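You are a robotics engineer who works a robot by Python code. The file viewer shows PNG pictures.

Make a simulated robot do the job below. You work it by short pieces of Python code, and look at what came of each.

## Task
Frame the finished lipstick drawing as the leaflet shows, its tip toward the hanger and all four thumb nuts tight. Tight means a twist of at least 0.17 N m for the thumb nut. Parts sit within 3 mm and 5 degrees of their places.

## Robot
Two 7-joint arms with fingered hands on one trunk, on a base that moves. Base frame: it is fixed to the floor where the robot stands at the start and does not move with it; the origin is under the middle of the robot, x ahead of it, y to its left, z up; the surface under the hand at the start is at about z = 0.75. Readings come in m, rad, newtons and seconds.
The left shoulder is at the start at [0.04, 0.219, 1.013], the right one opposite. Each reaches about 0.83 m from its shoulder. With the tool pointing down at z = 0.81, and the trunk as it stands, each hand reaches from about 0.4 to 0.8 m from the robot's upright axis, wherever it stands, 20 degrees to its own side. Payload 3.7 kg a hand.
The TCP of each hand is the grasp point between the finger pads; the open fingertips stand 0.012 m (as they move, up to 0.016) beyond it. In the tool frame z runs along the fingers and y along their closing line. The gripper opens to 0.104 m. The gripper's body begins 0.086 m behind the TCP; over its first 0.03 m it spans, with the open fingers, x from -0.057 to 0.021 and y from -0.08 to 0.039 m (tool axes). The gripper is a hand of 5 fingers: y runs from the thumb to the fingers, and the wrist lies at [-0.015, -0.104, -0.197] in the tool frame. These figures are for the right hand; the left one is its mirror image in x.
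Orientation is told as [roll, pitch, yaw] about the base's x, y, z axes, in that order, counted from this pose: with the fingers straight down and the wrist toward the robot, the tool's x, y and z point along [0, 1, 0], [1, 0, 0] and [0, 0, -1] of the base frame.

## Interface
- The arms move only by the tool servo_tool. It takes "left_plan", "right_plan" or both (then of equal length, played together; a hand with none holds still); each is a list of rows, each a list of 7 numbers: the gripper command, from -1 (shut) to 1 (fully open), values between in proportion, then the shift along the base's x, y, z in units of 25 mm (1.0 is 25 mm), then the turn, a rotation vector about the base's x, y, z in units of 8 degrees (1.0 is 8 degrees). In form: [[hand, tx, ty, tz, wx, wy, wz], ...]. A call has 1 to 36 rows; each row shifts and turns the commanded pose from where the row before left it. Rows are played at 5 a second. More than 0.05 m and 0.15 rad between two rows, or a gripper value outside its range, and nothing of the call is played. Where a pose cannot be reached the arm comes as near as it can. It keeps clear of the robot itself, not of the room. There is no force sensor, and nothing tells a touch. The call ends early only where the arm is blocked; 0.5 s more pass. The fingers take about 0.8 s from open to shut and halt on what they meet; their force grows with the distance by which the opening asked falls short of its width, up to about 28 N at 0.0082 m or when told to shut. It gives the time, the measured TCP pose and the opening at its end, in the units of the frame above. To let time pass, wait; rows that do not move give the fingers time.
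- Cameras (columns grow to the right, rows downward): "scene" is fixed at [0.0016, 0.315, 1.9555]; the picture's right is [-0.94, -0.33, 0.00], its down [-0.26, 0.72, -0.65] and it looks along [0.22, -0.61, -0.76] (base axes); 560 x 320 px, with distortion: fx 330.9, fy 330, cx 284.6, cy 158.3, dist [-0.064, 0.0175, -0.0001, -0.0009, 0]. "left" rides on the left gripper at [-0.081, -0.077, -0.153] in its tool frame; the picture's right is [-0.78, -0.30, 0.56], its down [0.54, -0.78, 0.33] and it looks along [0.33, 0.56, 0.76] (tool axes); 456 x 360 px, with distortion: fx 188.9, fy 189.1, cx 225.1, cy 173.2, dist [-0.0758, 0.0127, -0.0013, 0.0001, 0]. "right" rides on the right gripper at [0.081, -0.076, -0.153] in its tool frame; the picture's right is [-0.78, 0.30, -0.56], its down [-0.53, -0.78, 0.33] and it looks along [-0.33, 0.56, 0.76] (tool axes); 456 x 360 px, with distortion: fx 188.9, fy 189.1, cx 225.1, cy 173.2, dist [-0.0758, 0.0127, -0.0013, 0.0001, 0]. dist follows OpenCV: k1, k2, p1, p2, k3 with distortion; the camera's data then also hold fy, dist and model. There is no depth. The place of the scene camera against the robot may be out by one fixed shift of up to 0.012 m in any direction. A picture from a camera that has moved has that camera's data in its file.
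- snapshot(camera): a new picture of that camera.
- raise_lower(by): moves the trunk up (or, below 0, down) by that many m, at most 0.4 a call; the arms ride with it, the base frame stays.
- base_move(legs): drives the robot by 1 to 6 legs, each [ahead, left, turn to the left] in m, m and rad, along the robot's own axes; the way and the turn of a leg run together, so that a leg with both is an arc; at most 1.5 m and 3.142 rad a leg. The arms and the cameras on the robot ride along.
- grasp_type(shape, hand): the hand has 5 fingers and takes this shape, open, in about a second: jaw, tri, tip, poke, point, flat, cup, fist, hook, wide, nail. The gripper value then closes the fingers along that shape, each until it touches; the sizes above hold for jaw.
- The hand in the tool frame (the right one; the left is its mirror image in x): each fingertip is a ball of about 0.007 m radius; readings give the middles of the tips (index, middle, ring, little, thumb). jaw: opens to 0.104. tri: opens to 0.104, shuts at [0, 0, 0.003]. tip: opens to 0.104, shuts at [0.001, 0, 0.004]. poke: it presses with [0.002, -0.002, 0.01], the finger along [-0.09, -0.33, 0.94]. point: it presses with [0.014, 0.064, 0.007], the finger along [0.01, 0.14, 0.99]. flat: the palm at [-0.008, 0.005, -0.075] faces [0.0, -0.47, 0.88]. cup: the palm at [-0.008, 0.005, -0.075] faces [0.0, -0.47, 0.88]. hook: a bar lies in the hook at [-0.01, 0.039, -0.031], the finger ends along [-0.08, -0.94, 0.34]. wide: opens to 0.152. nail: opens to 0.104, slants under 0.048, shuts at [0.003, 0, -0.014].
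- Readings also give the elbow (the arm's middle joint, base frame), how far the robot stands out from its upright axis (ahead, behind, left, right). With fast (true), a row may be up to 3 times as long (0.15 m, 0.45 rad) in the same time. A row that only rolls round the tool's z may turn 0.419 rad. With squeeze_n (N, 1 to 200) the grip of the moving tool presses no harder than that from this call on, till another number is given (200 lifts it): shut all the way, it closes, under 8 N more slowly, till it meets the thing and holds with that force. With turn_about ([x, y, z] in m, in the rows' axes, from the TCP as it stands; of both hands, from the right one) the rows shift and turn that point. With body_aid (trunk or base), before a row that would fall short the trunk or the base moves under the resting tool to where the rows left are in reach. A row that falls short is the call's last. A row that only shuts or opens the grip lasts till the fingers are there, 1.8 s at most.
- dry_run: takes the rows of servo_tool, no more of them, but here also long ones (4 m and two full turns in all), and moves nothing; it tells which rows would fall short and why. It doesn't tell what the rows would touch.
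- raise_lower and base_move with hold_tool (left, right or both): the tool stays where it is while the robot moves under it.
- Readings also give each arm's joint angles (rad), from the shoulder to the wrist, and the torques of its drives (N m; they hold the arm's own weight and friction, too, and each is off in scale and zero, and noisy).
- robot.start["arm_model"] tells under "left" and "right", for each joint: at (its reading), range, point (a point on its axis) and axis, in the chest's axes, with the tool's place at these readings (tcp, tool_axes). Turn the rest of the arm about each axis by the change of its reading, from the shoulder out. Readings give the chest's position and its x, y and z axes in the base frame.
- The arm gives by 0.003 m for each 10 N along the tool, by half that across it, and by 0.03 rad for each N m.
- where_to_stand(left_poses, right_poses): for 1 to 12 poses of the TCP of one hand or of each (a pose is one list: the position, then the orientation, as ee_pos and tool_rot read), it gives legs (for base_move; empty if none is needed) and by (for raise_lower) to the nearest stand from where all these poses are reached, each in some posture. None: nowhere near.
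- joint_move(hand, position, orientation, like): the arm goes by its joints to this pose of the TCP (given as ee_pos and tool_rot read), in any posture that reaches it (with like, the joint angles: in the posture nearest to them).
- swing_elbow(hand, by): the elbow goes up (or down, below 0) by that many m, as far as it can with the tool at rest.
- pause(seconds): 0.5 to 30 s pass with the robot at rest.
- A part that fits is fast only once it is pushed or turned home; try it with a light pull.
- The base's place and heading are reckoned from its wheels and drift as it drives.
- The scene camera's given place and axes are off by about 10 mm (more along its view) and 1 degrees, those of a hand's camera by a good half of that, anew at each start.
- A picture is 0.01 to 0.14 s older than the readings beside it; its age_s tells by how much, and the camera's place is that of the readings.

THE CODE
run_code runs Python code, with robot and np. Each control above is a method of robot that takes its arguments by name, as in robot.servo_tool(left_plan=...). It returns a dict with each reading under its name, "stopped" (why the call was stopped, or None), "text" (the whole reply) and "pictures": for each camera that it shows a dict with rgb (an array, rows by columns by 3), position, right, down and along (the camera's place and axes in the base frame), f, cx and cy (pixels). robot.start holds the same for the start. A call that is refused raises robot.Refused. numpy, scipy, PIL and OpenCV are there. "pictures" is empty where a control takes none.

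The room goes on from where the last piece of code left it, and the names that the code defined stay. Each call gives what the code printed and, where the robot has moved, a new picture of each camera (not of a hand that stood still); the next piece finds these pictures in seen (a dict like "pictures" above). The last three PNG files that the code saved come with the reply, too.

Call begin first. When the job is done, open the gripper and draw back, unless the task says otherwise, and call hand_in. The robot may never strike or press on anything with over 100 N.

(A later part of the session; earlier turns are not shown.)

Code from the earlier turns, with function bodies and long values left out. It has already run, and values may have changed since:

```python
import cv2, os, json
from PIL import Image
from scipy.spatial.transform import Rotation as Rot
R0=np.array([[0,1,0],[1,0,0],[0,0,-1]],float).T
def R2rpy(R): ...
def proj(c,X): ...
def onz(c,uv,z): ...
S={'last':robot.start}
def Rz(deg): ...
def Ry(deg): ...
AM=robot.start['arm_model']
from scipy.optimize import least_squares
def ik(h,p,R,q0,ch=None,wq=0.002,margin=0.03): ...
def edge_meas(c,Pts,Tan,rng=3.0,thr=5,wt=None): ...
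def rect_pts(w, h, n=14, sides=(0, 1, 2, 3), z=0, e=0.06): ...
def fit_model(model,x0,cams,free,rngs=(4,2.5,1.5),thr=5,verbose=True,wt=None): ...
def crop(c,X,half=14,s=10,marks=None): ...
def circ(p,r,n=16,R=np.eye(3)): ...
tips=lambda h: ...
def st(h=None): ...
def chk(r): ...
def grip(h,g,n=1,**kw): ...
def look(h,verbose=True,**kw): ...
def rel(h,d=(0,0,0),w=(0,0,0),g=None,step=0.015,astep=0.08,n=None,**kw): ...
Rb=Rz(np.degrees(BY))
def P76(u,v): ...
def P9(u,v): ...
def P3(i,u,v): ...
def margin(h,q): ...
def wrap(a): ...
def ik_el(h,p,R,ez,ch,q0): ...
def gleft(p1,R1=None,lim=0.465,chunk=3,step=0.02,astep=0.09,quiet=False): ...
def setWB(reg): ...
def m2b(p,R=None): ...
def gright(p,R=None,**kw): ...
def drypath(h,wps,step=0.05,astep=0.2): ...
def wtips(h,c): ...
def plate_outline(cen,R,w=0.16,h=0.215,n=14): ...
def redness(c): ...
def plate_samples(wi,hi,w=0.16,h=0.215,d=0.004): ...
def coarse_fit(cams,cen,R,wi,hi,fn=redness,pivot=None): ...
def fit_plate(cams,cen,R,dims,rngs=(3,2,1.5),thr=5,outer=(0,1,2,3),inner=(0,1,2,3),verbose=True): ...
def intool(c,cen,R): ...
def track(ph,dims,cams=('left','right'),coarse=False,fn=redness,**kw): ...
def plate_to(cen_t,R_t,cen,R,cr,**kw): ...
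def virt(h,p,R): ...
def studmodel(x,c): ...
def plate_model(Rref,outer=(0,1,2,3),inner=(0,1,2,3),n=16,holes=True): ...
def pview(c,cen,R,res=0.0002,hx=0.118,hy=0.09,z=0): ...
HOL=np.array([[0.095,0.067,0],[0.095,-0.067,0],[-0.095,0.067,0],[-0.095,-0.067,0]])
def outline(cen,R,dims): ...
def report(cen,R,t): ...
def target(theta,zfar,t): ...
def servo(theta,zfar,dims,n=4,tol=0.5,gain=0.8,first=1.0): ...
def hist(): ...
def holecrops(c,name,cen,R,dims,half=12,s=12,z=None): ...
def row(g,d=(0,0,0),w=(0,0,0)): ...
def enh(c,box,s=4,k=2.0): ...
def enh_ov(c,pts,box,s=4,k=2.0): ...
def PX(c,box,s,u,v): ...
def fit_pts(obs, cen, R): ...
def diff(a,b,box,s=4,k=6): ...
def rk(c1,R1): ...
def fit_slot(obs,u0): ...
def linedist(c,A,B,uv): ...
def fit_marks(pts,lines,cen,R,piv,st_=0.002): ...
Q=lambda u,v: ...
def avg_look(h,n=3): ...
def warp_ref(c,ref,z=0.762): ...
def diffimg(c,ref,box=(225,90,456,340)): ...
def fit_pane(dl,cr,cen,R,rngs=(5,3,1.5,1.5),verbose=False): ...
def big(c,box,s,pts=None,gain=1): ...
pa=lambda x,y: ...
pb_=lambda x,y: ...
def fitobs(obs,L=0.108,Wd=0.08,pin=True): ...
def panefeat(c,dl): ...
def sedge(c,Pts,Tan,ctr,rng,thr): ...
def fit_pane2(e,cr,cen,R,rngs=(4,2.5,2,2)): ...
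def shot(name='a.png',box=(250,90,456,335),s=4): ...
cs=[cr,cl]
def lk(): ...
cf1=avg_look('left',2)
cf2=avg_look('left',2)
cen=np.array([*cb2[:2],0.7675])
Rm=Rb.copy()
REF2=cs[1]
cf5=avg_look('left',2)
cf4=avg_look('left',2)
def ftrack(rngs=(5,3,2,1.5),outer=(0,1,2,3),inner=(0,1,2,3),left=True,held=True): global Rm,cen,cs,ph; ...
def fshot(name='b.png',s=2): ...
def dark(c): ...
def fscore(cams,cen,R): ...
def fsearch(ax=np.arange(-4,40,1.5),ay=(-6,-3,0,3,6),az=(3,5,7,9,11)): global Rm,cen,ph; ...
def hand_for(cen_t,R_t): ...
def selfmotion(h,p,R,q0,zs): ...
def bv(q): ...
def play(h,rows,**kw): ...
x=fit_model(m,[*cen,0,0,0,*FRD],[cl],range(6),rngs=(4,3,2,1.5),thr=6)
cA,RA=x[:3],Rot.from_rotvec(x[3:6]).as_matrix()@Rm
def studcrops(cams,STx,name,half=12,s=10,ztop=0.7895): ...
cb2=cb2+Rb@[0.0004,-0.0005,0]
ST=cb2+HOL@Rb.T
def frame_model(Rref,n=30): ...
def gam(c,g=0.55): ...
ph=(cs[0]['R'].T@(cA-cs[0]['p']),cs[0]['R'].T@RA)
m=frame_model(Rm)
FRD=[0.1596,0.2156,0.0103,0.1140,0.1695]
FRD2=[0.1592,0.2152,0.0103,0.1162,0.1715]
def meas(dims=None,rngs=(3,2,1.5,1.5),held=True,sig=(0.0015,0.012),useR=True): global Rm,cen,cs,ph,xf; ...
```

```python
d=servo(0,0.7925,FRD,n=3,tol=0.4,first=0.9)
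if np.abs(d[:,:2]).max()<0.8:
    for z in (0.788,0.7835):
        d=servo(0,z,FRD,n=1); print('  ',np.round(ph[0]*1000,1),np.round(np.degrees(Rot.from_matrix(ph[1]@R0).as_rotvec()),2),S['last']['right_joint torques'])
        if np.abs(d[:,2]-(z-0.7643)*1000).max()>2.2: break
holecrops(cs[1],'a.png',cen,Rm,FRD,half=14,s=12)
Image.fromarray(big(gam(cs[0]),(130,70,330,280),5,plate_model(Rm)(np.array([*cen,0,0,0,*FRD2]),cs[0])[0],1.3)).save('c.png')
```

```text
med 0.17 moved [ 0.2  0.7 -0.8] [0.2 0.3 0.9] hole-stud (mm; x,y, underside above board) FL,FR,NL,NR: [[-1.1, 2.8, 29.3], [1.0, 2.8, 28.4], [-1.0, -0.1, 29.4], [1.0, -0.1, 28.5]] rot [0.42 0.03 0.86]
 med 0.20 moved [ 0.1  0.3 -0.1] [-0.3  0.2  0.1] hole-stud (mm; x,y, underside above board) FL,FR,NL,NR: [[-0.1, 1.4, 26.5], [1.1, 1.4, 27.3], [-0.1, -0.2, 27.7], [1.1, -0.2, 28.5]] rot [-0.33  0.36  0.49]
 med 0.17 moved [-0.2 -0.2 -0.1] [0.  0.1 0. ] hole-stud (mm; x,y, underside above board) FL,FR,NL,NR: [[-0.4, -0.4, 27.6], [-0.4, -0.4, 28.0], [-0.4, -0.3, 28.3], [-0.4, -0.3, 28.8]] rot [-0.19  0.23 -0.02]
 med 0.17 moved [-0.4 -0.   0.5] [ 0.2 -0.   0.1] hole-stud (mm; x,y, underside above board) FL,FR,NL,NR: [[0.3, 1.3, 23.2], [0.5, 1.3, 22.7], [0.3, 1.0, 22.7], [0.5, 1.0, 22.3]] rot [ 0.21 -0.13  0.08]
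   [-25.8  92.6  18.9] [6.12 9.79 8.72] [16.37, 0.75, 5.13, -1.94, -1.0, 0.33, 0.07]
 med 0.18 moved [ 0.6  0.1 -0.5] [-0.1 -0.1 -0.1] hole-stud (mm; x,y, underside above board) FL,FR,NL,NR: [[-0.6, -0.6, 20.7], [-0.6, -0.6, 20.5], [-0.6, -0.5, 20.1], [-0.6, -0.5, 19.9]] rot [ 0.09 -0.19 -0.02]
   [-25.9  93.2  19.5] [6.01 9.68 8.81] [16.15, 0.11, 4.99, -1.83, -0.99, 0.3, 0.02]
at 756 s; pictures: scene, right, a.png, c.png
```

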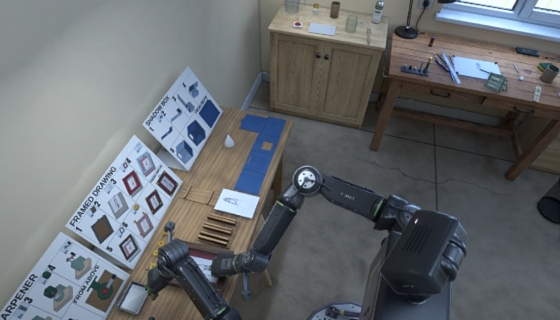

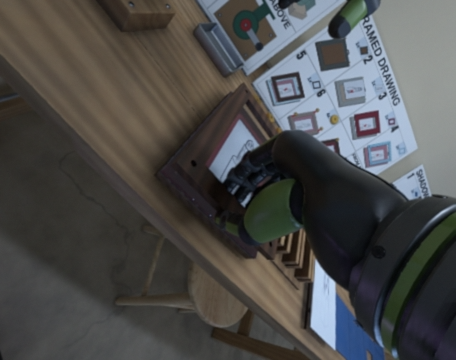

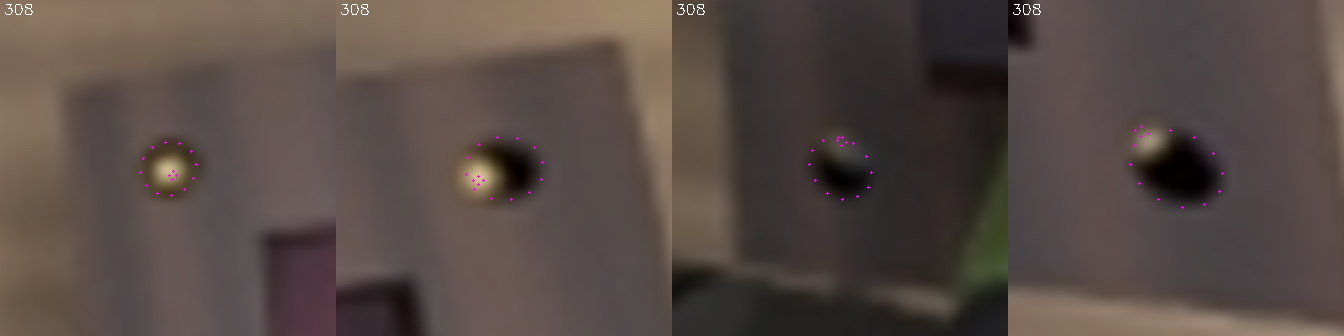

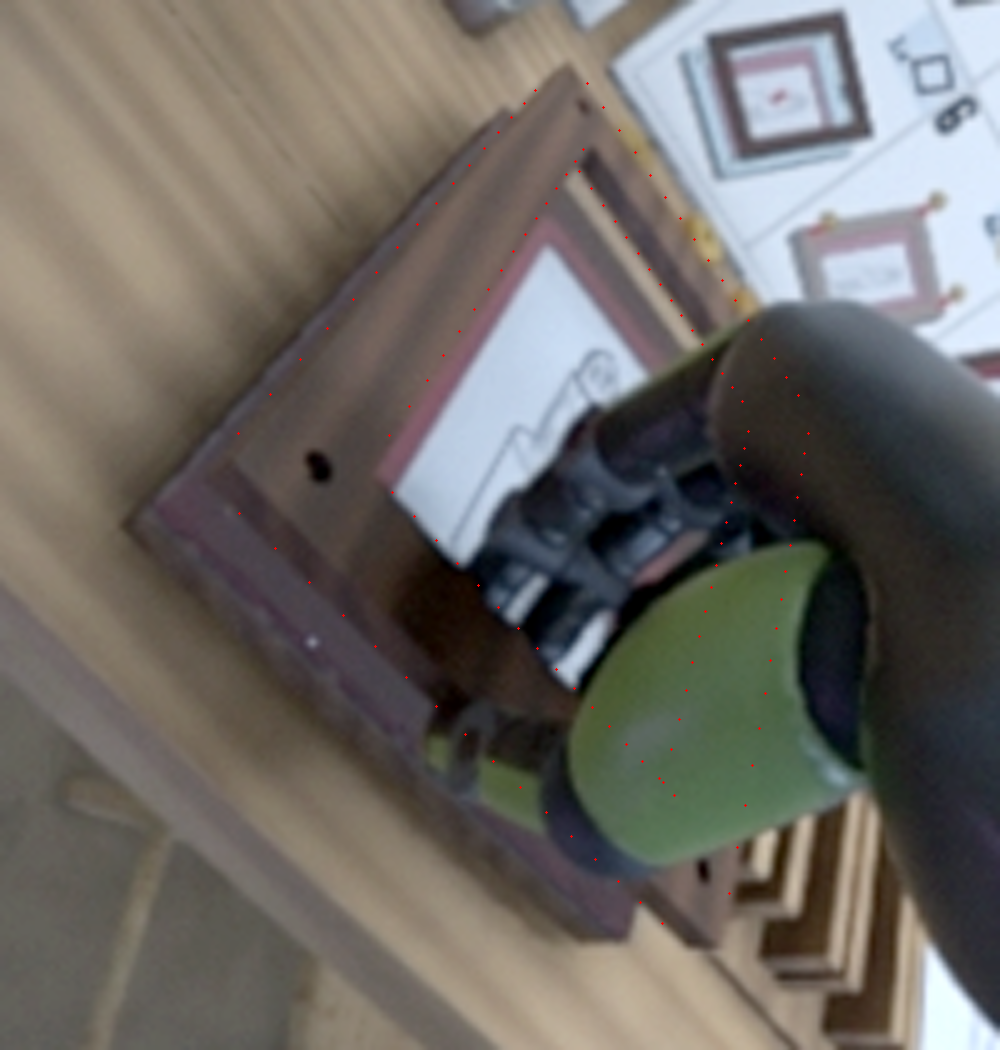

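```python
for i in range(4):
    dz=min(0.004,(d[:,2].min()-5.8)/1000)
    if dz<0.0005: break
    e=-0.6*d[:,:2].mean(0)/1000
    rel('right',Rb@[e[0],e[1],-dz],step=0.002)
    d=meas(); print('  ',np.round(ph[0]*1000,1),np.round(np.degrees(Rot.from_matrix(ph[1]@R0).as_rotvec()),2),S['last']['right_joint torques'])
    if np.ptp(d[:,2])>3.5: break
print(wtips('right',cs[0]))
holecrops(cs[1],'a.png',cen,Rm,FRD,half=14,s=12)
Image.fromarray(big(gam(cs[0]),(130,70,330,280),5,plate_model(Rm)(np.array([*cen,0,0,0,*FRD2]),cs[0])[0],1.3)).save('c.png')
```

```text
med 0.19 moved [-0.3  0.6  0.8] [-0.1 -0.3  0.1] hole-stud (mm; x,y, underside above board) FL,FR,NL,NR: [[0.3, -0.2, 18.3], [0.5, -0.2, 18.6], [0.3, -0.5, 16.5], [0.6, -0.5, 16.8]] rot [-0.11 -0.54  0.09]
   [-25.3  93.1  18.5] [5.7  9.46 8.75] [16.07, -0.16, 4.91, -2.34, -0.95, 0.25, 0.0]
 med 0.19 moved [ 0.3 -0.3  0.1] [ 0.  -0.2 -0.1] hole-stud (mm; x,y, underside above board) FL,FR,NL,NR: [[-0.4, 0.1, 14.4], [-0.5, 0.1, 14.8], [-0.4, 0.2, 12.0], [-0.5, 0.2, 12.3]] rot [-0.13 -0.74 -0.04]
   [-25.7  93.4  18.5] [5.48 9.44 8.83] [15.4, 0.7, 5.21, -0.73, -0.78, 0.25, 0.0]
 med 0.16 moved [0.3 0.3 0.1] [-0.1 -0.1 -0.1] hole-stud (mm; x,y, underside above board) FL,FR,NL,NR: [[-0.3, 0.3, 10.5], [-0.4, 0.3, 11.0], [-0.3, 0.5, 7.6], [-0.4, 0.5, 8.0]] rot [-0.19 -0.88 -0.06]
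   [-25.5  93.8  18.5] [5.39 9.31 8.95] [15.9, -0.07, 4.79, -1.68, -0.85, 0.16, -0.03]
 med 0.16 moved [-0.   0.1 -0.2] [-0.2  0.1  0.1] hole-stud (mm; x,y, underside above board) FL,FR,NL,NR: [[-0.3, 0.5, 9.5], [-0.2, 0.5, 10.4], [-0.3, 0.4, 6.9], [-0.2, 0.4, 7.8]] rot [-0.41 -0.79  0.04]
   [-25.3  93.8  18.7] [5.55 9.1  8.82] [14.4, -0.56, 4.65, -1.91, -0.57, 0.07, -0.06]
[[ 0.3252 -0.016   0.7793]
 [ 0.3278 -0.0329  0.7832]
 [ 0.3275 -0.048   0.7913]
 [ 0.3322 -0.0589  0.8036]
 [ 0.2955 -0.0307  0.7787]]
at 759 s; pictures: scene, right, a.png, c.png
```

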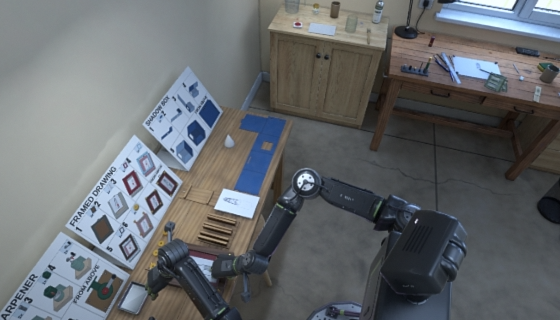

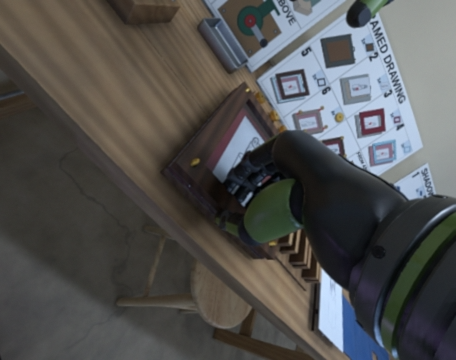

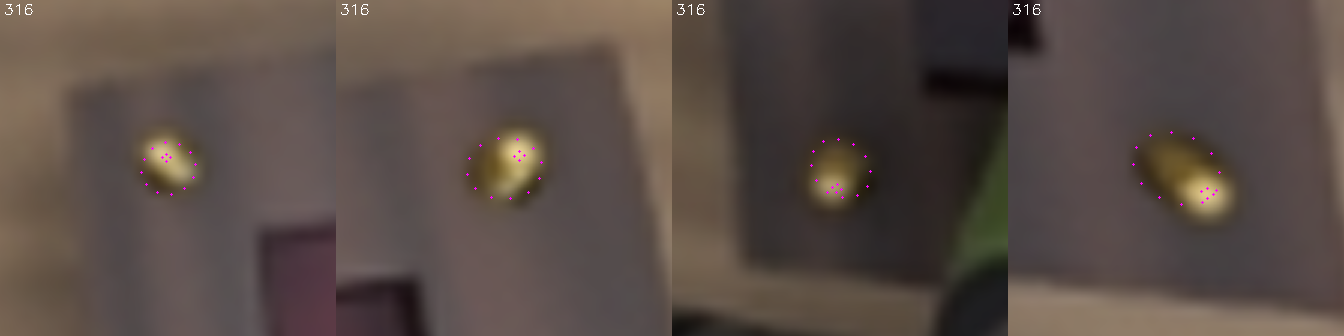

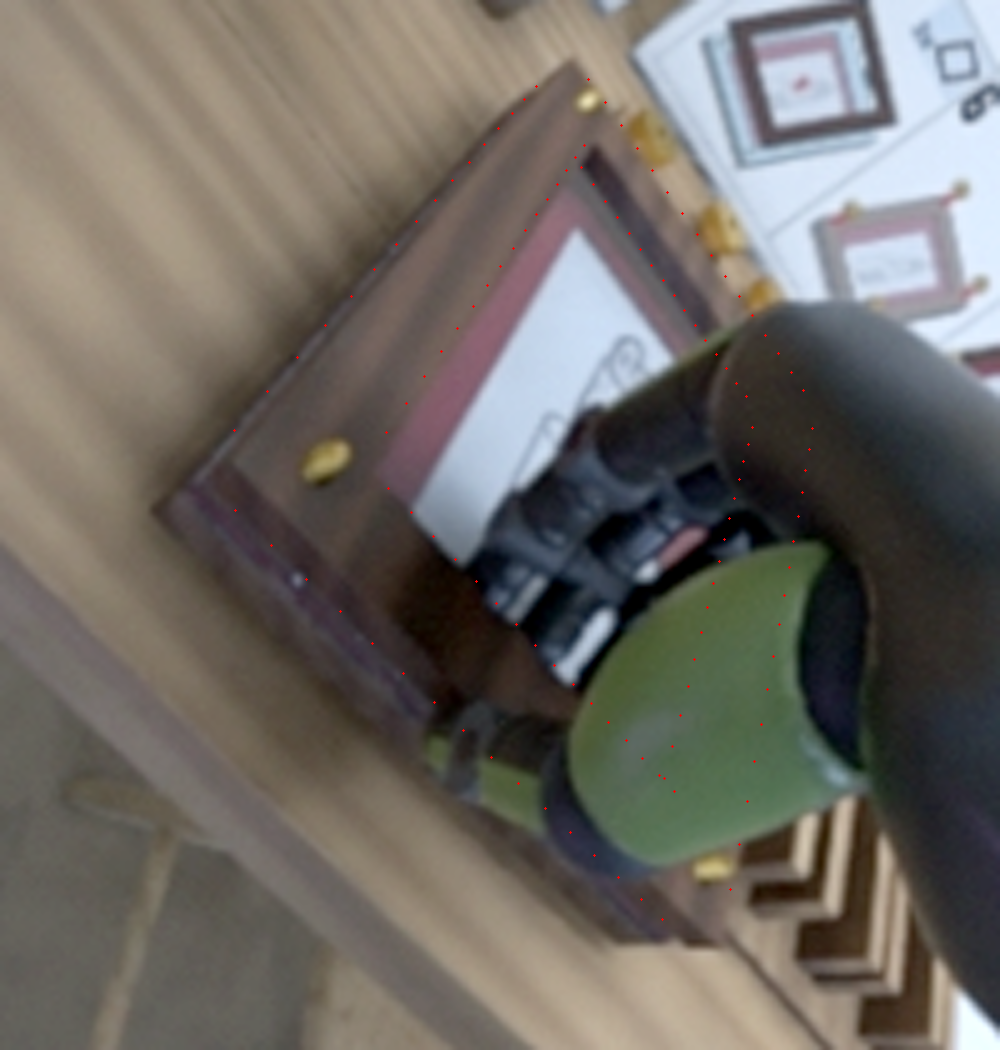

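```python
rel('right',[0,0,-0.002],w=Rb@[0.3,0.8,0],n=2); d=meas()
grip('right',-0.55,1,squeeze_n=5); grip('right',-0.35,2)
rel('right',[0,0,0.04],step=0.01)
cen=np.array([*cb2[:2],0.7735]); Rm=Rb.copy()
d=meas(held=False,sig=(0.004,0.03)); d=meas(held=False,sig=(0.004,0.03))
holecrops(cs[1],'a.png',cen,Rm,FRD,half=14,s=12)
Image.fromarray(big(gam(cs[0]),(130,70,330,280),5,plate_model(Rm)(np.array([*cen,0,0,0,*FRD2]),cs[0])[0],1.3)).save('c.png')
```

```text
med 0.15 moved [-0.4 -0.2  0.2] [ 0.2 -0.   0. ] hole-stud (mm; x,y, underside above board) FL,FR,NL,NR: [[-0.2, 0.4, 7.9], [-0.5, 0.4, 8.0], [-0.2, 0.9, 7.5], [-0.5, 0.9, 7.6]] rot [-0.04 -0.14 -0.14]
 med 0.25 moved [-0.1  0.4  1.9] [ 0.5  0.8 -0.2] hole-stud (mm; x,y, underside above board) FL,FR,NL,NR: [[0.1, 0.1, 5.6], [-0.3, 0.1, 4.0], [0.1, 0.7, 7.9], [-0.3, 0.7, 6.4]] rot [ 0.66  0.71 -0.19]
 med 0.23 moved [ 0.  -0.1  0.1] [0.2 0.2 0. ] hole-stud (mm; x,y, underside above board) FL,FR,NL,NR: [[0.1, 0.1, 5.8], [-0.4, 0.1, 3.7], [0.1, 0.7, 8.6], [-0.3, 0.7, 6.5]] rot [ 0.91  0.85 -0.19]
at 763 s; pictures: scene, right, a.png, c.png
```

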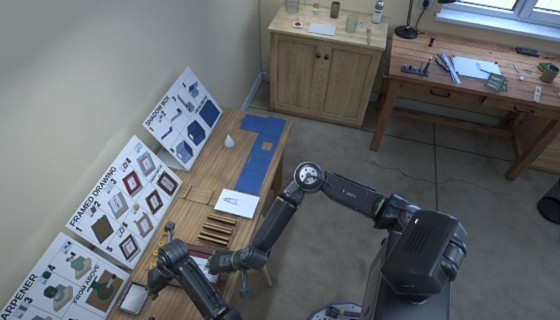

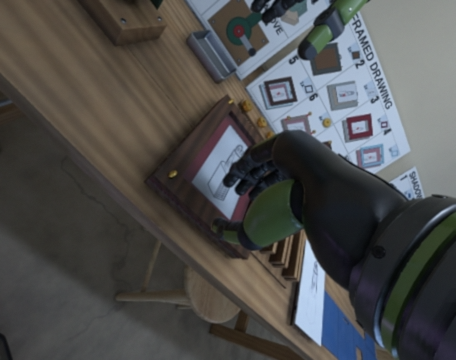

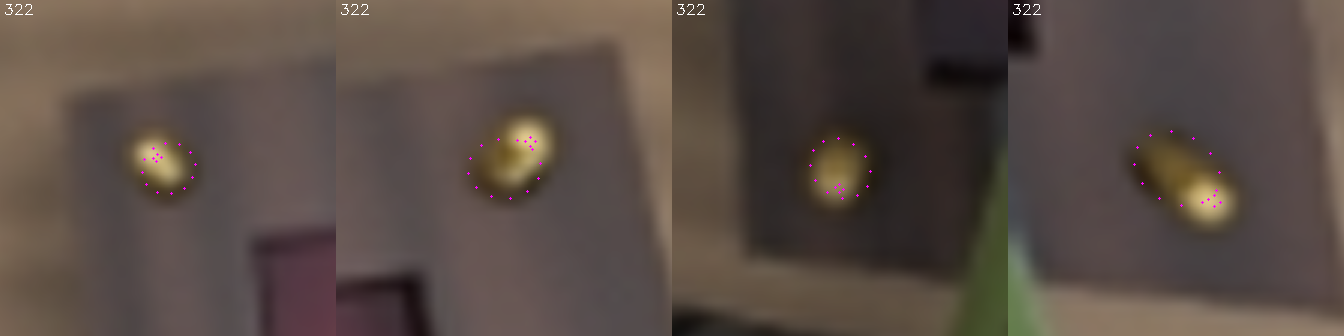

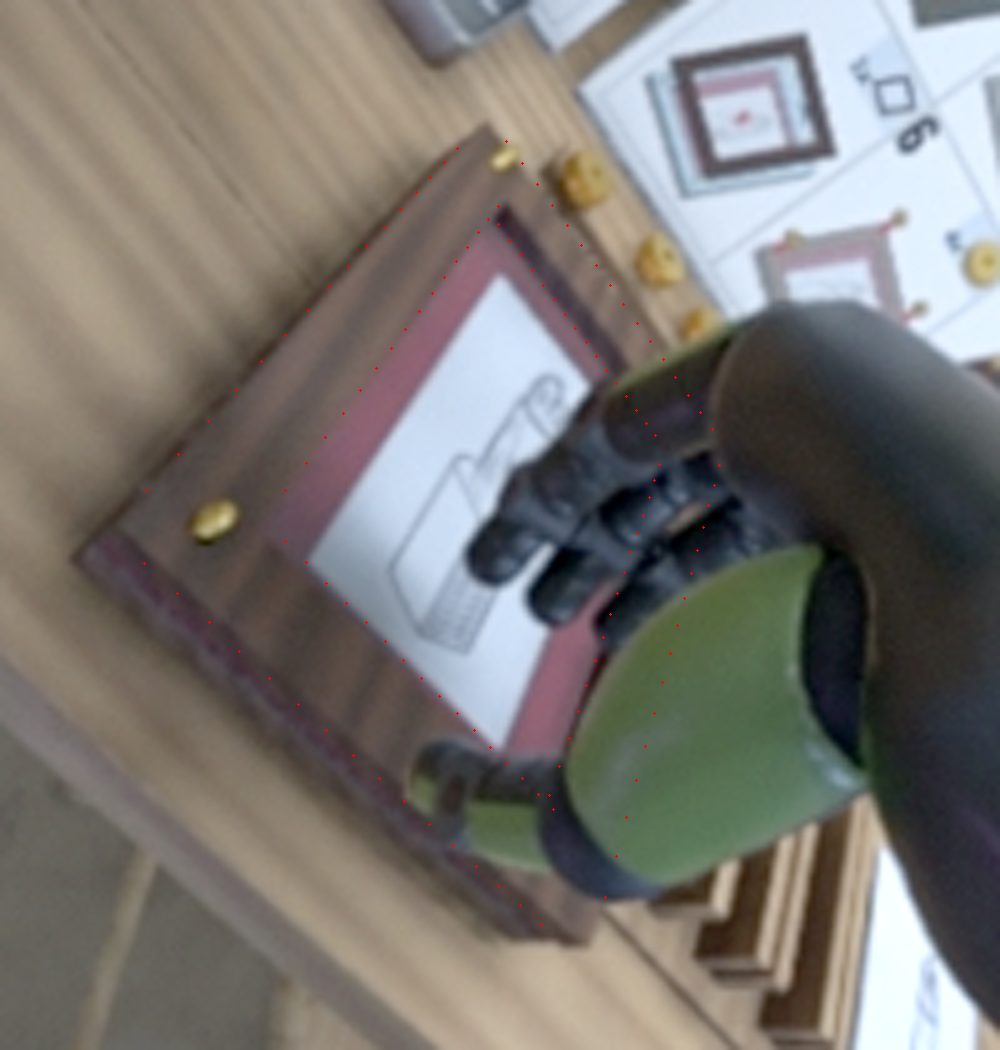

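```python
gright([0.26,-0.22,0.93],Rz(10)@R0,quiet=True)
v1=avg_look('left',2)
gleft([0.50,0.07,0.86],Rz(35)@Ry(0)@R0,quiet=True); v2=avg_look('left',3)
gleft([0.36,0.06,0.86],Rz(0)@Ry(-10)@R0,quiet=True); v3=avg_look('left',3)
gleft([0.30,-0.01,0.83],Rz(0)@Ry(-35)@R0,quiet=True); v4=avg_look('left',3); st()
m=frame_model(Rb); x=fit_model(m,[*cb2[:2],0.7745,0,0,0,*FRD],[v1,v2,v3,v4],range(6),rngs=(3,2,1.5,1.5),thr=6); report(x[:3],Rot.from_rotvec(x[3:6]).as_matrix()@Rb,0.0103)
Image.fromarray(big(gam(v4,0.7),(180,90,400,300),7,None,1.4)).save('a.png')
Image.fromarray(big(v2,(200,60,456,280),6,None,1.1)).save('b.png')
```

```text
SHORT left hand out of reach, approached as far as the arm can row 1 (row 1: the arm is stretched; short by 0.016 m and 0.035 rad)
Traceback (most recent call last):
  File "code129", line 3, in <module>
    gleft([0.50,0.07,0.86],Rz(35)@Ry(0)@R0,quiet=True); v2=avg_look('left',3)
    ~~~~~^^^^^^^^^^^^^^^^^^^^^^^^^^^^^^^^^^^^^^^^^^^^^
  File "code46", line 6, in gleft
    r=play('left',rows[i:i+chunk])
  File "code120", line 6, in play
    if 'out of reach' in k: print('SHORT',k,r[k]); raise Halt(k)
                                                   ^^^^^^^^^^^^^
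Halt: left hand out of reach, approached as far as the arm can
at 768 s; pictures: scene, right, left
```

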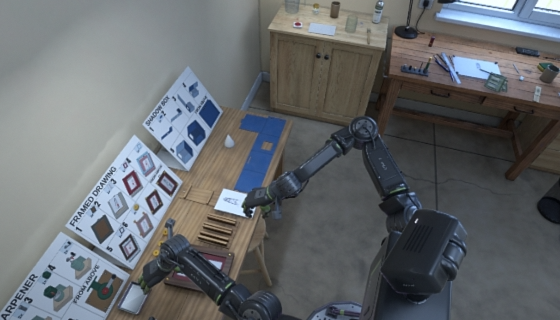

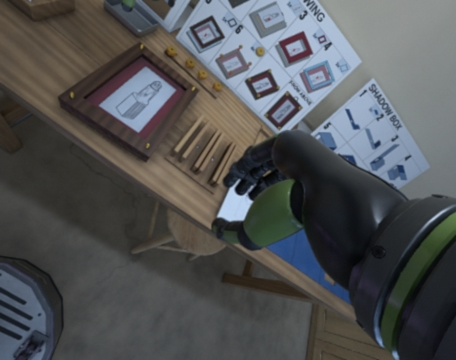

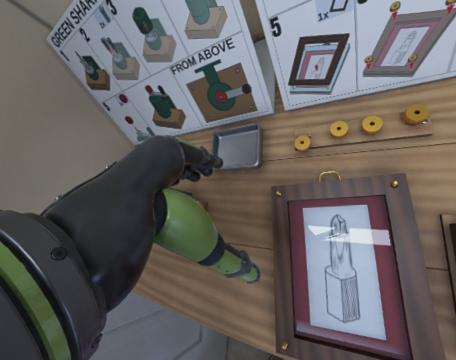

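```python
v2=avg_look('left',3)
gleft([0.36,0.06,0.86],Rz(0)@Ry(-10)@R0,quiet=True); v3=avg_look('left',3)
gleft([0.32,0.0,0.83],Rz(0)@Ry(-35)@R0,quiet=True); v4=avg_look('left',3); st()
m=frame_model(Rb); x=fit_model(m,[*cb2[:2],0.7745,0,0,0,*FRD],[v1,v2,v3,v4],range(6),rngs=(3,2,1.5,1.5),thr=6); report(x[:3],Rot.from_rotvec(x[3:6]).as_matrix()@Rb,0.0103)
Image.fromarray(big(gam(v4,0.7),(180,90,400,300),7,None,1.4)).save('a.png')
Image.fromarray(big(v2,(260,0,456,220),7,None,1.1)).save('b.png')
```

```text
left [0.3219, -0.0035, 0.8302] [ -0.2 -34.9  -0.3] open 0.1038 elbow [0.0142, 0.2888, 0.9125] q [0.808, 0.377, -1.251, 1.772, -0.326, -1.293, 1.354]
right [0.26, -0.224, 0.9299] [0.3 0.2 9.7] open 0.0332 elbow [-0.0146, -0.4821, 1.1984] q [2.002, 0.874, -2.079, 1.97, -1.957, 0.929, -2.056]
out [0.633, 0.371, 0.383, 0.527] base [-0.2475, -0.0305, -0.007] chest [-0.2486, -0.0314, 1.1152] t 773.7
fit [ 0.4097 -0.0236  0.7742 -0.0042 -0.0043 -0.0009  0.1596  0.2156  0.0103  0.114   0.1695] n 821 med px 0.25
hole-stud (mm; x,y, underside above board) FL,FR,NL,NR: [[-0.5, -0.1, 4.8], [-0.6, -0.1, 5.4], [-0.5, 0.1, 4.1], [-0.6, 0.1, 4.7]] rot [-0.28 -0.21 -0.05]
at 774 s; pictures: scene, left, a.png, b.png
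```

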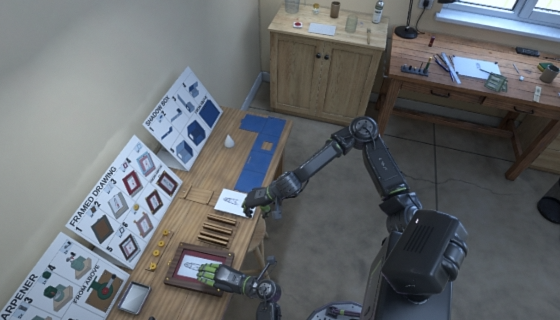

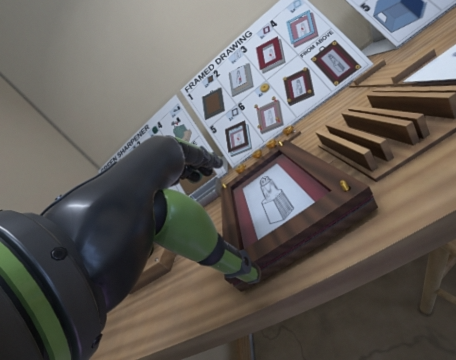

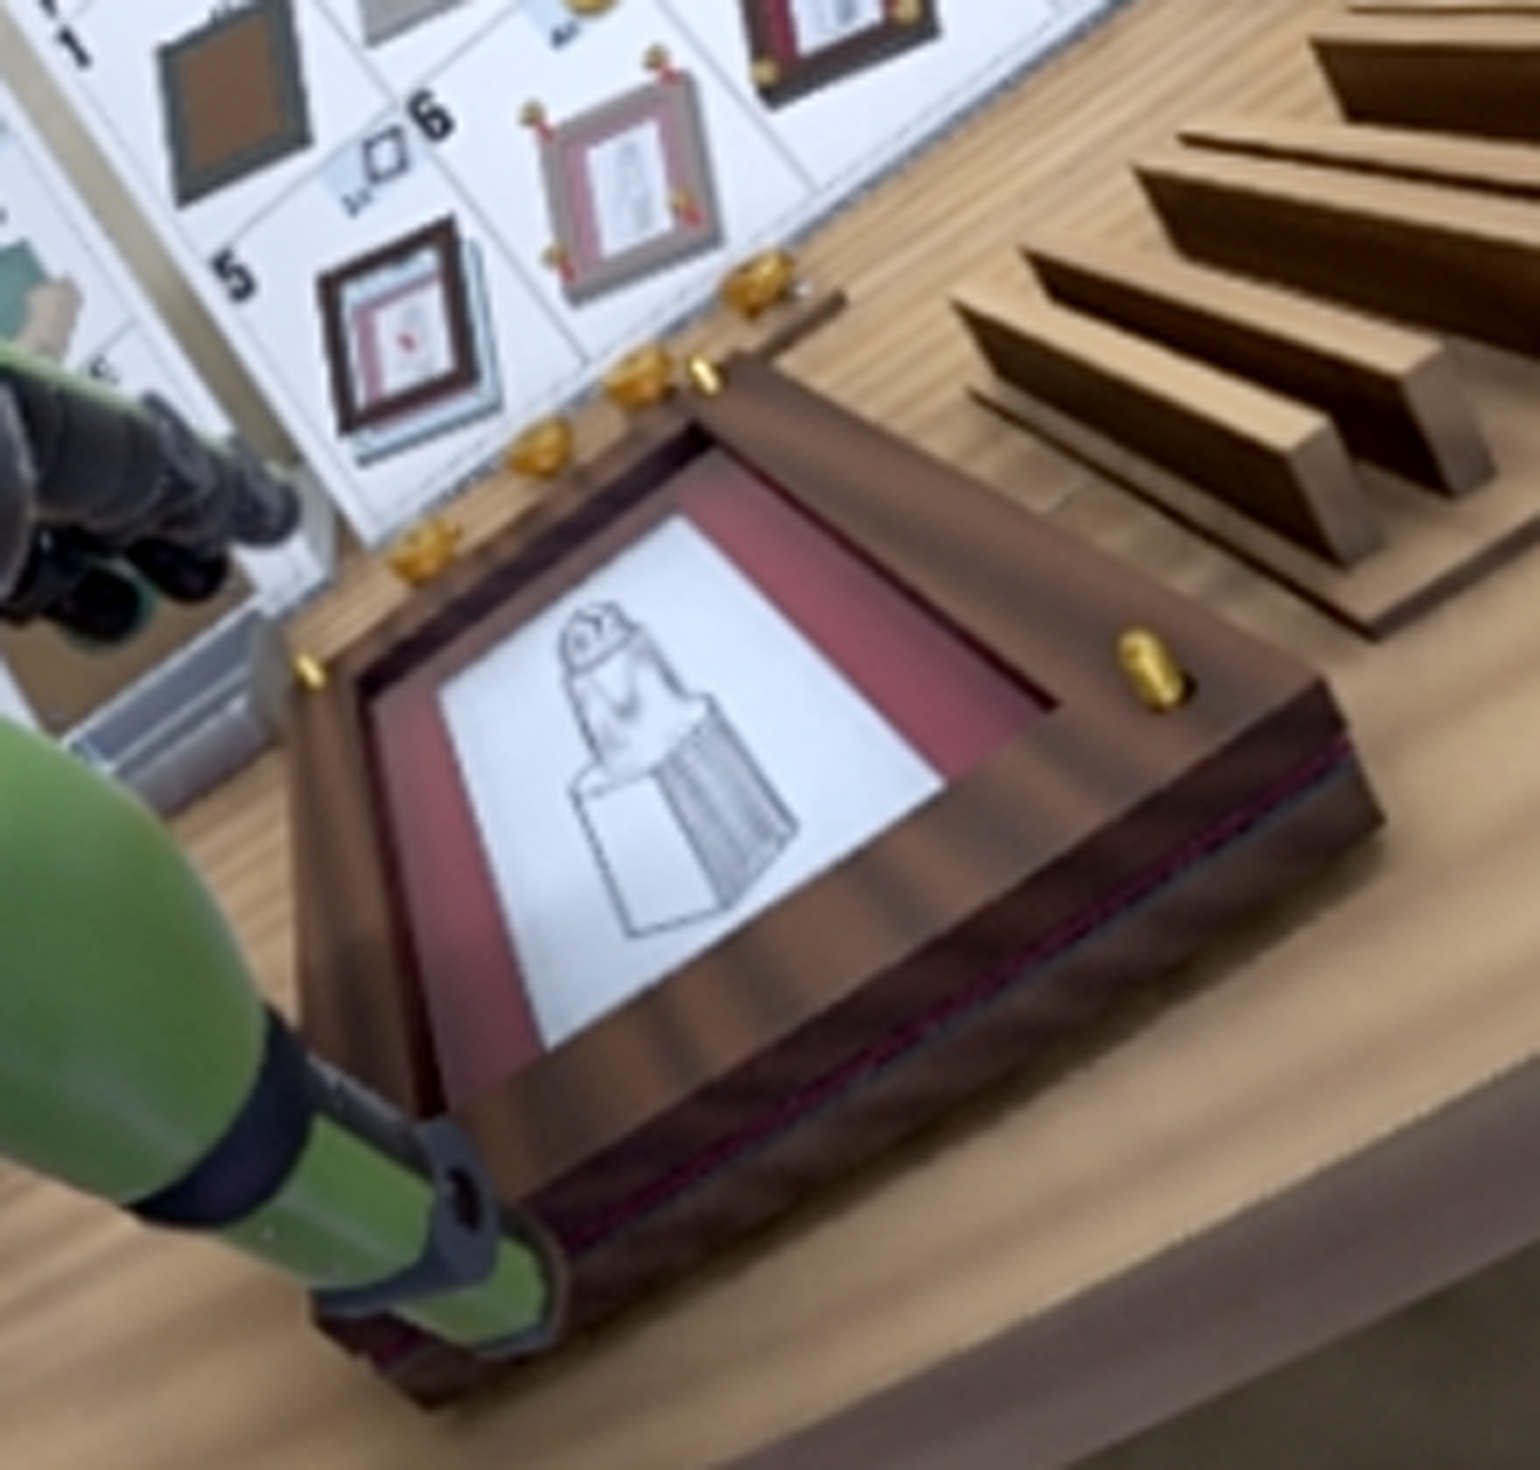

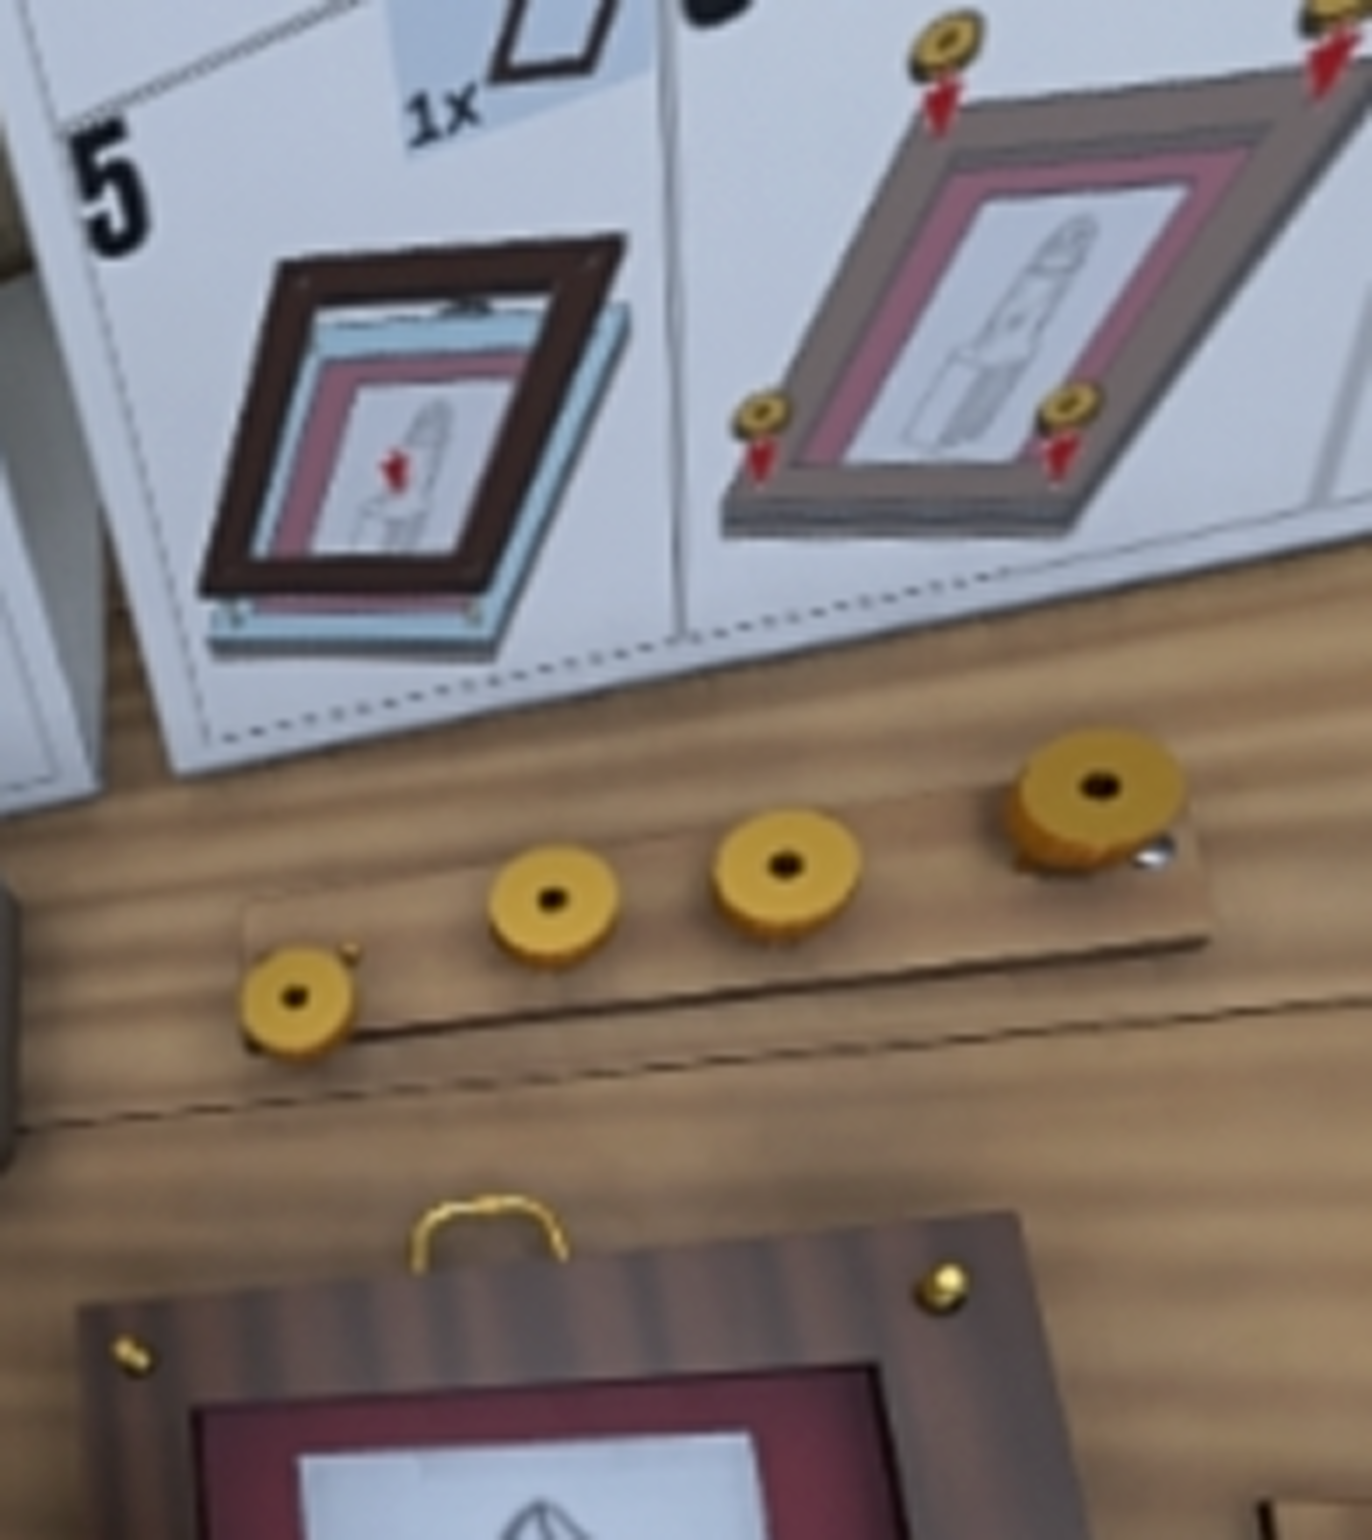

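```python
FTOP=0.7793
def holecen(c,P,r=3.0):
    uv=proj(c,np.array([P]))[0]; a=c.get('fl',c['rgb']).astype(np.float32)[...,0]
    a=cv2.GaussianBlur(a,(0,0),0.5); Y,X=np.mgrid[0:360,0:456]
    mk=(X-uv[0])**2+(Y-uv[1])**2<r*r; j=np.argmin(np.where(mk,a,999)); uv=np.array([j%456,j//456],float)
    for i in range(4):
        d2=(X-uv[0])**2+(Y-uv[1])**2; bg=np.median(a[(d2>9)&(d2<20)]); w=np.clip(bg-a-0.15*bg,0,None)*(d2<9); uv=np.array([(w*X).sum(),(w*Y).sum()])/w.sum()
    return uv
def tri_pts(cams,uvs,P0):
    s=least_squares(lambda P:np.concatenate([proj(c,P[None])[0]-u for c,u in zip(cams,uvs)]),P0,loss='soft_l1',f_scale=0.3,x_scale=0.001); return s.x,s.fun
pb2=lambda x,y:((x+.5)/7-.5+260,(y+.5)/7-.5)
N0=[onz(v2,np.array(pb2(*q)),0.768) for q in ((295,997),(552,899),(786,864),(1099,786))]
print(np.round(N0,4))
cams=[v1,v2,REF2,cf5,cf2,v3]
NUT=[]
for P in N0:
    P=np.array(P).ravel()
    for it in range(2):
        uvs=[holecen(c,P,3.5) for c in cams]; P,f=tri_pts(cams,uvs,P)
    NUT.append(P); print(np.round(P,4),np.round(f,1))
NUT=np.array(NUT)
def nutmarks(P,D=0.024,t=0.007,H=None): return np.vstack([circ(P,D/2,16),circ(P-[0,0,t],D/2,16)])
Image.fromarray(np.vstack([np.hstack([crop(c,P-[0,0,0.005],15,10,marks=nutmarks(P)) for P in NUT]) for c in (v2,v3,cf1,v4)])).save('a.png')
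```

```text
[[[ 0.5771  0.033   0.768 ]]

 [[ 0.5954 -0.0168  0.768 ]]

 [[ 0.5989 -0.0572  0.768 ]]

 [[ 0.6092 -0.1051  0.768 ]]]
[0.5758 0.0325 0.771 ] [-0.   0.   0.   0.1 -0.1 -0.1  0.  -0.  -0.   0.   0.1 -0. ]
[ 0.5935 -0.017   0.7719] [ 0.1 -0.   0.1 -0.  -0.1  0.  -0.1  0.  -0.1  0.1  0.  -0. ]
[ 0.597  -0.0568  0.7713] [ 0.  -0.   0.1  0.  -0.   0.1 -0.1 -0.   0.   0.  -0.   0. ]
[ 0.6073 -0.1043  0.7715] [ 0.2 -0.1  0.   0.  -0.2  0.  -0.2  0.1  0.   0.1  0.2 -0.3]
at 774 s; pictures: a.png
```

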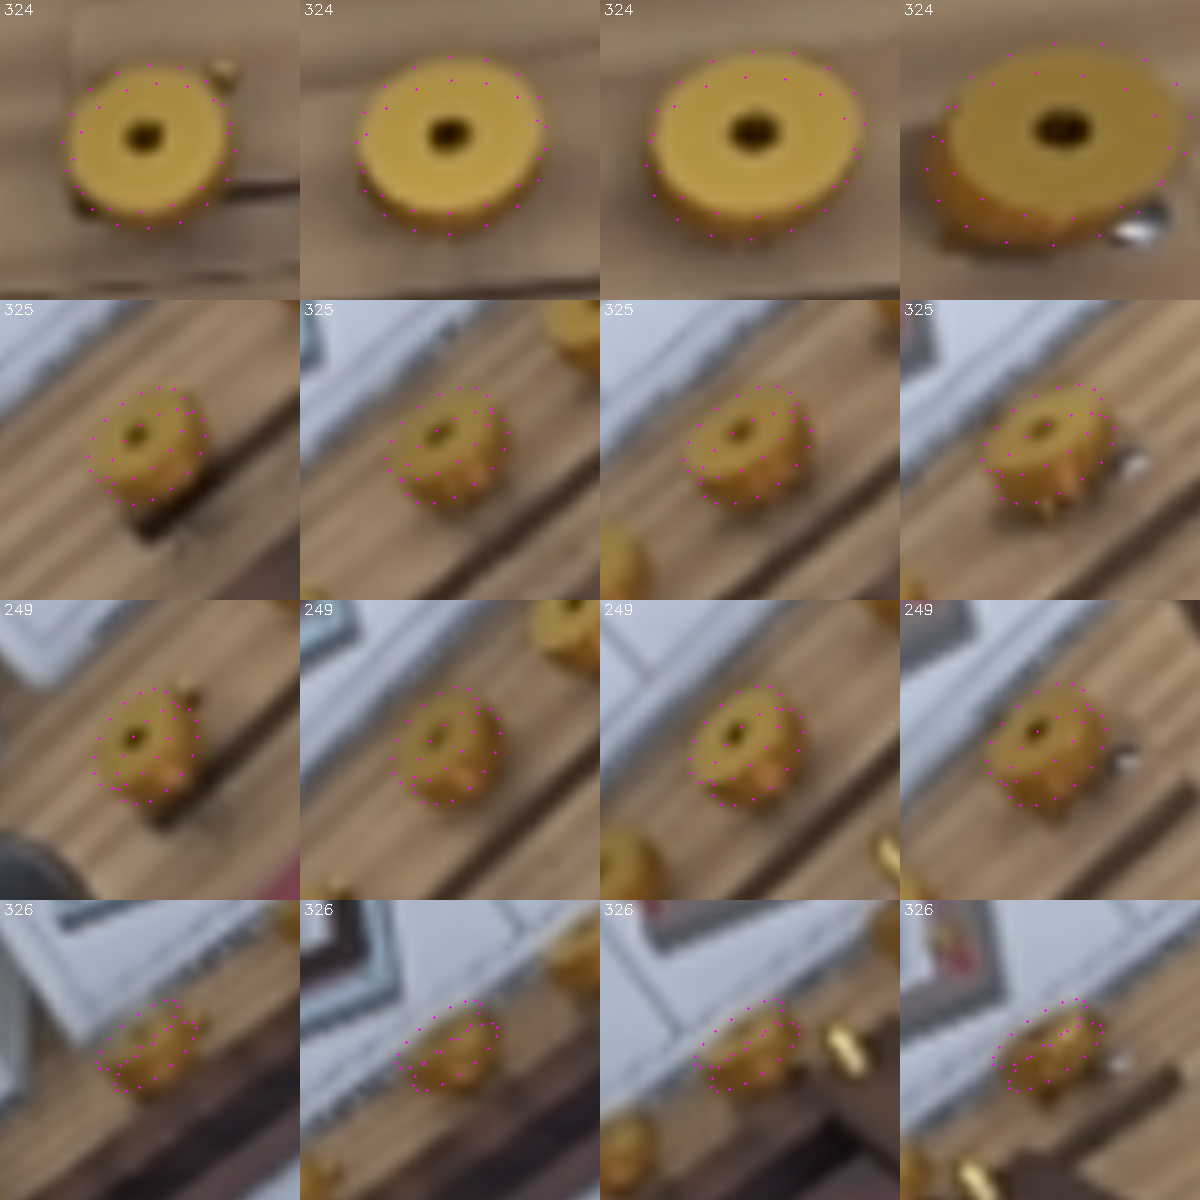

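```python
rgR=np.array(AM['right']['range'])
def sweep(h,p,ch,q0,y0,dirn,stepd=10,maxd=300):
    q=np.array(q0); out=[]
    for k in range(0,maxd//stepd+1):
        y=y0+dirn*k*stepd; qn,e=ik(h,p,Rz(y)@R0,q,ch,wq=0.003,margin=0.08)
        if e>0.0015 or (k and np.abs(qn-q).max()>0.6): break
        q=qn; out.append((y,q))
    return out
qnat=np.array([1.4,0.3,-1.5,1.5,0.6,-1.2,1.0]); qflip=np.array([1.6,0.3,-1.9,1.5,-2.4,1.0,-1.9])
for bx,by,bz in ((-0.08,-0.03,1.116),(-0.08,-0.03,1.2),(-0.04,0.02,1.116)):
    chx=(np.array([bx,by,bz]),np.eye(3)); print('stand',bx,by,bz)
    for nm,p in [(n,np.r_[ST[k,:2],0.792]) for k,n in enumerate(('FL','FR','NL','NR'))]+[('n%d'%k,NUT[k]) for k in (0,3)]:
        s=''
        for q0_ in (qnat,qflip):
            q,e=ik('right',p,Rz(20)@R0,q0_,chx,wq=0.001,margin=0.08)
            up=sweep('right',p,chx,q,20,1); dn=sweep('right',p,chx,q,20,-1)
            s+='  [%s, %s]'%(dn[-1][0] if dn else None,up[-1][0] if up else None)
        print(' ',nm,s)
```

```text
stand -0.08 -0.03 1.116
  FL   [-40, 90]  [-40, 50]
  FR   [-80, 100]  [-80, 40]
  NL   [-70, 240]  [-270, 80]
  NR   [-70, 240]  [-280, 70]
  n0   [-10, 50]  [-10, 30]
  n3   [-40, 40]  [-40, 20]
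stand -0.08 -0.03 1.2
  FL   [-20, 80]  [-20, 40]
  FR   [-70, 90]  [-70, 40]
  NL   [-80, 230]  [-110, 80]
  NR   [-80, 70]  [None, None]
  n0   [None, None]  [None, None]
  n3   [-10, 20]  [None, None]
stand -0.04 0.02 1.116
  FL   [-70, 120]  [-70, 50]
  FR   [-120, 130]  [-120, 40]
  NL   [-50, 260]  [-270, 80]
  NR   [-60, 250]  [-280, 70]
  n0   [-50, 80]  [-50, 40]
  n3   [-70, 70]  [-70, 20]
at 774 s; pictures: none, as the robot has not moved
```

```python
gleft([0.30,0.08,0.95],Rz(0)@R0,quiet=True)
gright([0.22,-0.25,1.0],Rz(20)@R0,quiet=True)
pb,Rq=m2b([0.22,-0.25,1.0],Rz(20)@R0); q,e=ik('right',pb,Rq,qnat); print(q,e)
r=chk(robot.joint_move(hand='right',position=[float(v) for v in pb],orientation=[float(v) for v in R2rpy(Rq)],like=[float(v) for v in q])); st()
for sh in ('tri','tip'):
    chk(robot.grasp_type(shape=sh,hand='right'))
    for g in (0.0,-0.3,-0.55,-0.7,-1):
        grip('right',g,1); print(sh,g,S['last']['right_opening'],np.round(tips('right')*1000,1).tolist())
```

```text
[ 1.527   1.0831 -1.2381  2.0493  1.3156 -1.3107  0.6258] 2.614271610413518e-05
left [0.2997, 0.0785, 0.9518] [ 0.2 -0.1 -0.3] open 0.1038 elbow [0.0636, 0.3162, 1.0103] q [1.175, 0.475, -0.909, 1.78, 0.7, -1.73, 0.913]
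right [0.2205, -0.2523, 0.999] [ 0.2  0.1 19.5] open 0.0332 elbow [-0.0487, -0.524, 1.1149] q [1.531, 1.077, -1.215, 2.047, 1.326, -1.333, 0.627]
out [0.627, 0.374, 0.424, 0.562] base [-0.2475, -0.0305, -0.007] chest [-0.2487, -0.031, 1.1114] t 783.8
tri 0.0 0.051 [[9.1, 32.6, 4.4], [-9.4, 33.1, 3.9], [-25.1, -6.2, -55.6], [-36.7, -8.1, -62.1], [-0.4, -34.1, 3.0]]
tri -0.3 0.035 [[8.7, 23.9, 3.6], [-8.3, 23.9, 4.6], [-24.9, -6.9, -57.1], [-35.6, -8.0, -64.0], [0.5, -22.0, 2.6]]
tri -0.55 0.0228 [[9.4, 19.3, 4.3], [-9.1, 19.0, 3.7], [-24.7, -7.4, -55.3], [-37.4, -7.8, -62.1], [0.0, -19.0, 2.8]]
tri -0.7 0.016 [[7.7, 15.4, 4.4], [-9.4, 14.6, 3.0], [-24.7, -7.4, -55.3], [-36.3, -8.0, -61.4], [0.3, -13.6, 3.2]]
tri -1 0.0 [[8.6, 4.4, 3.2], [-8.1, 3.6, 2.7], [-25.1, -7.4, -58.5], [-36.0, -8.0, -64.4], [0.2, -4.7, 2.4]]
tip 0.0 0.0514 [[0.1, 32.8, 4.1], [-8.5, -4.5, -47.1], [-24.8, -7.2, -55.7], [-36.0, -8.0, -62.3], [0.1, -33.1, 2.3]]
tip -0.3 0.0346 [[0.2, 24.4, 3.9], [-8.9, -4.8, -47.3], [-25.4, -6.6, -55.6], [-36.0, -8.0, -62.3], [-0.2, -24.7, 2.5]]
tip -0.55 0.0236 [[0.8, 18.9, 4.1], [-8.0, -3.4, -47.4], [-25.1, -7.0, -54.3], [-36.0, -8.0, -62.3], [0.2, -19.9, 3.3]]
tip -0.7 0.0146 [[1.0, 14.3, 3.3], [-9.1, -4.3, -47.1], [-25.1, -7.0, -54.3], [-36.0, -8.0, -62.3], [0.2, -15.9, 2.6]]
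tip -1 0.0 [[2.3, 4.2, 3.9], [-9.0, -4.1, -48.0], [-25.6, -7.4, -55.6], [-37.4, -7.3, -62.2], [0.4, -6.5, 2.2]]
at 799 s; pictures: scene, right, left
```

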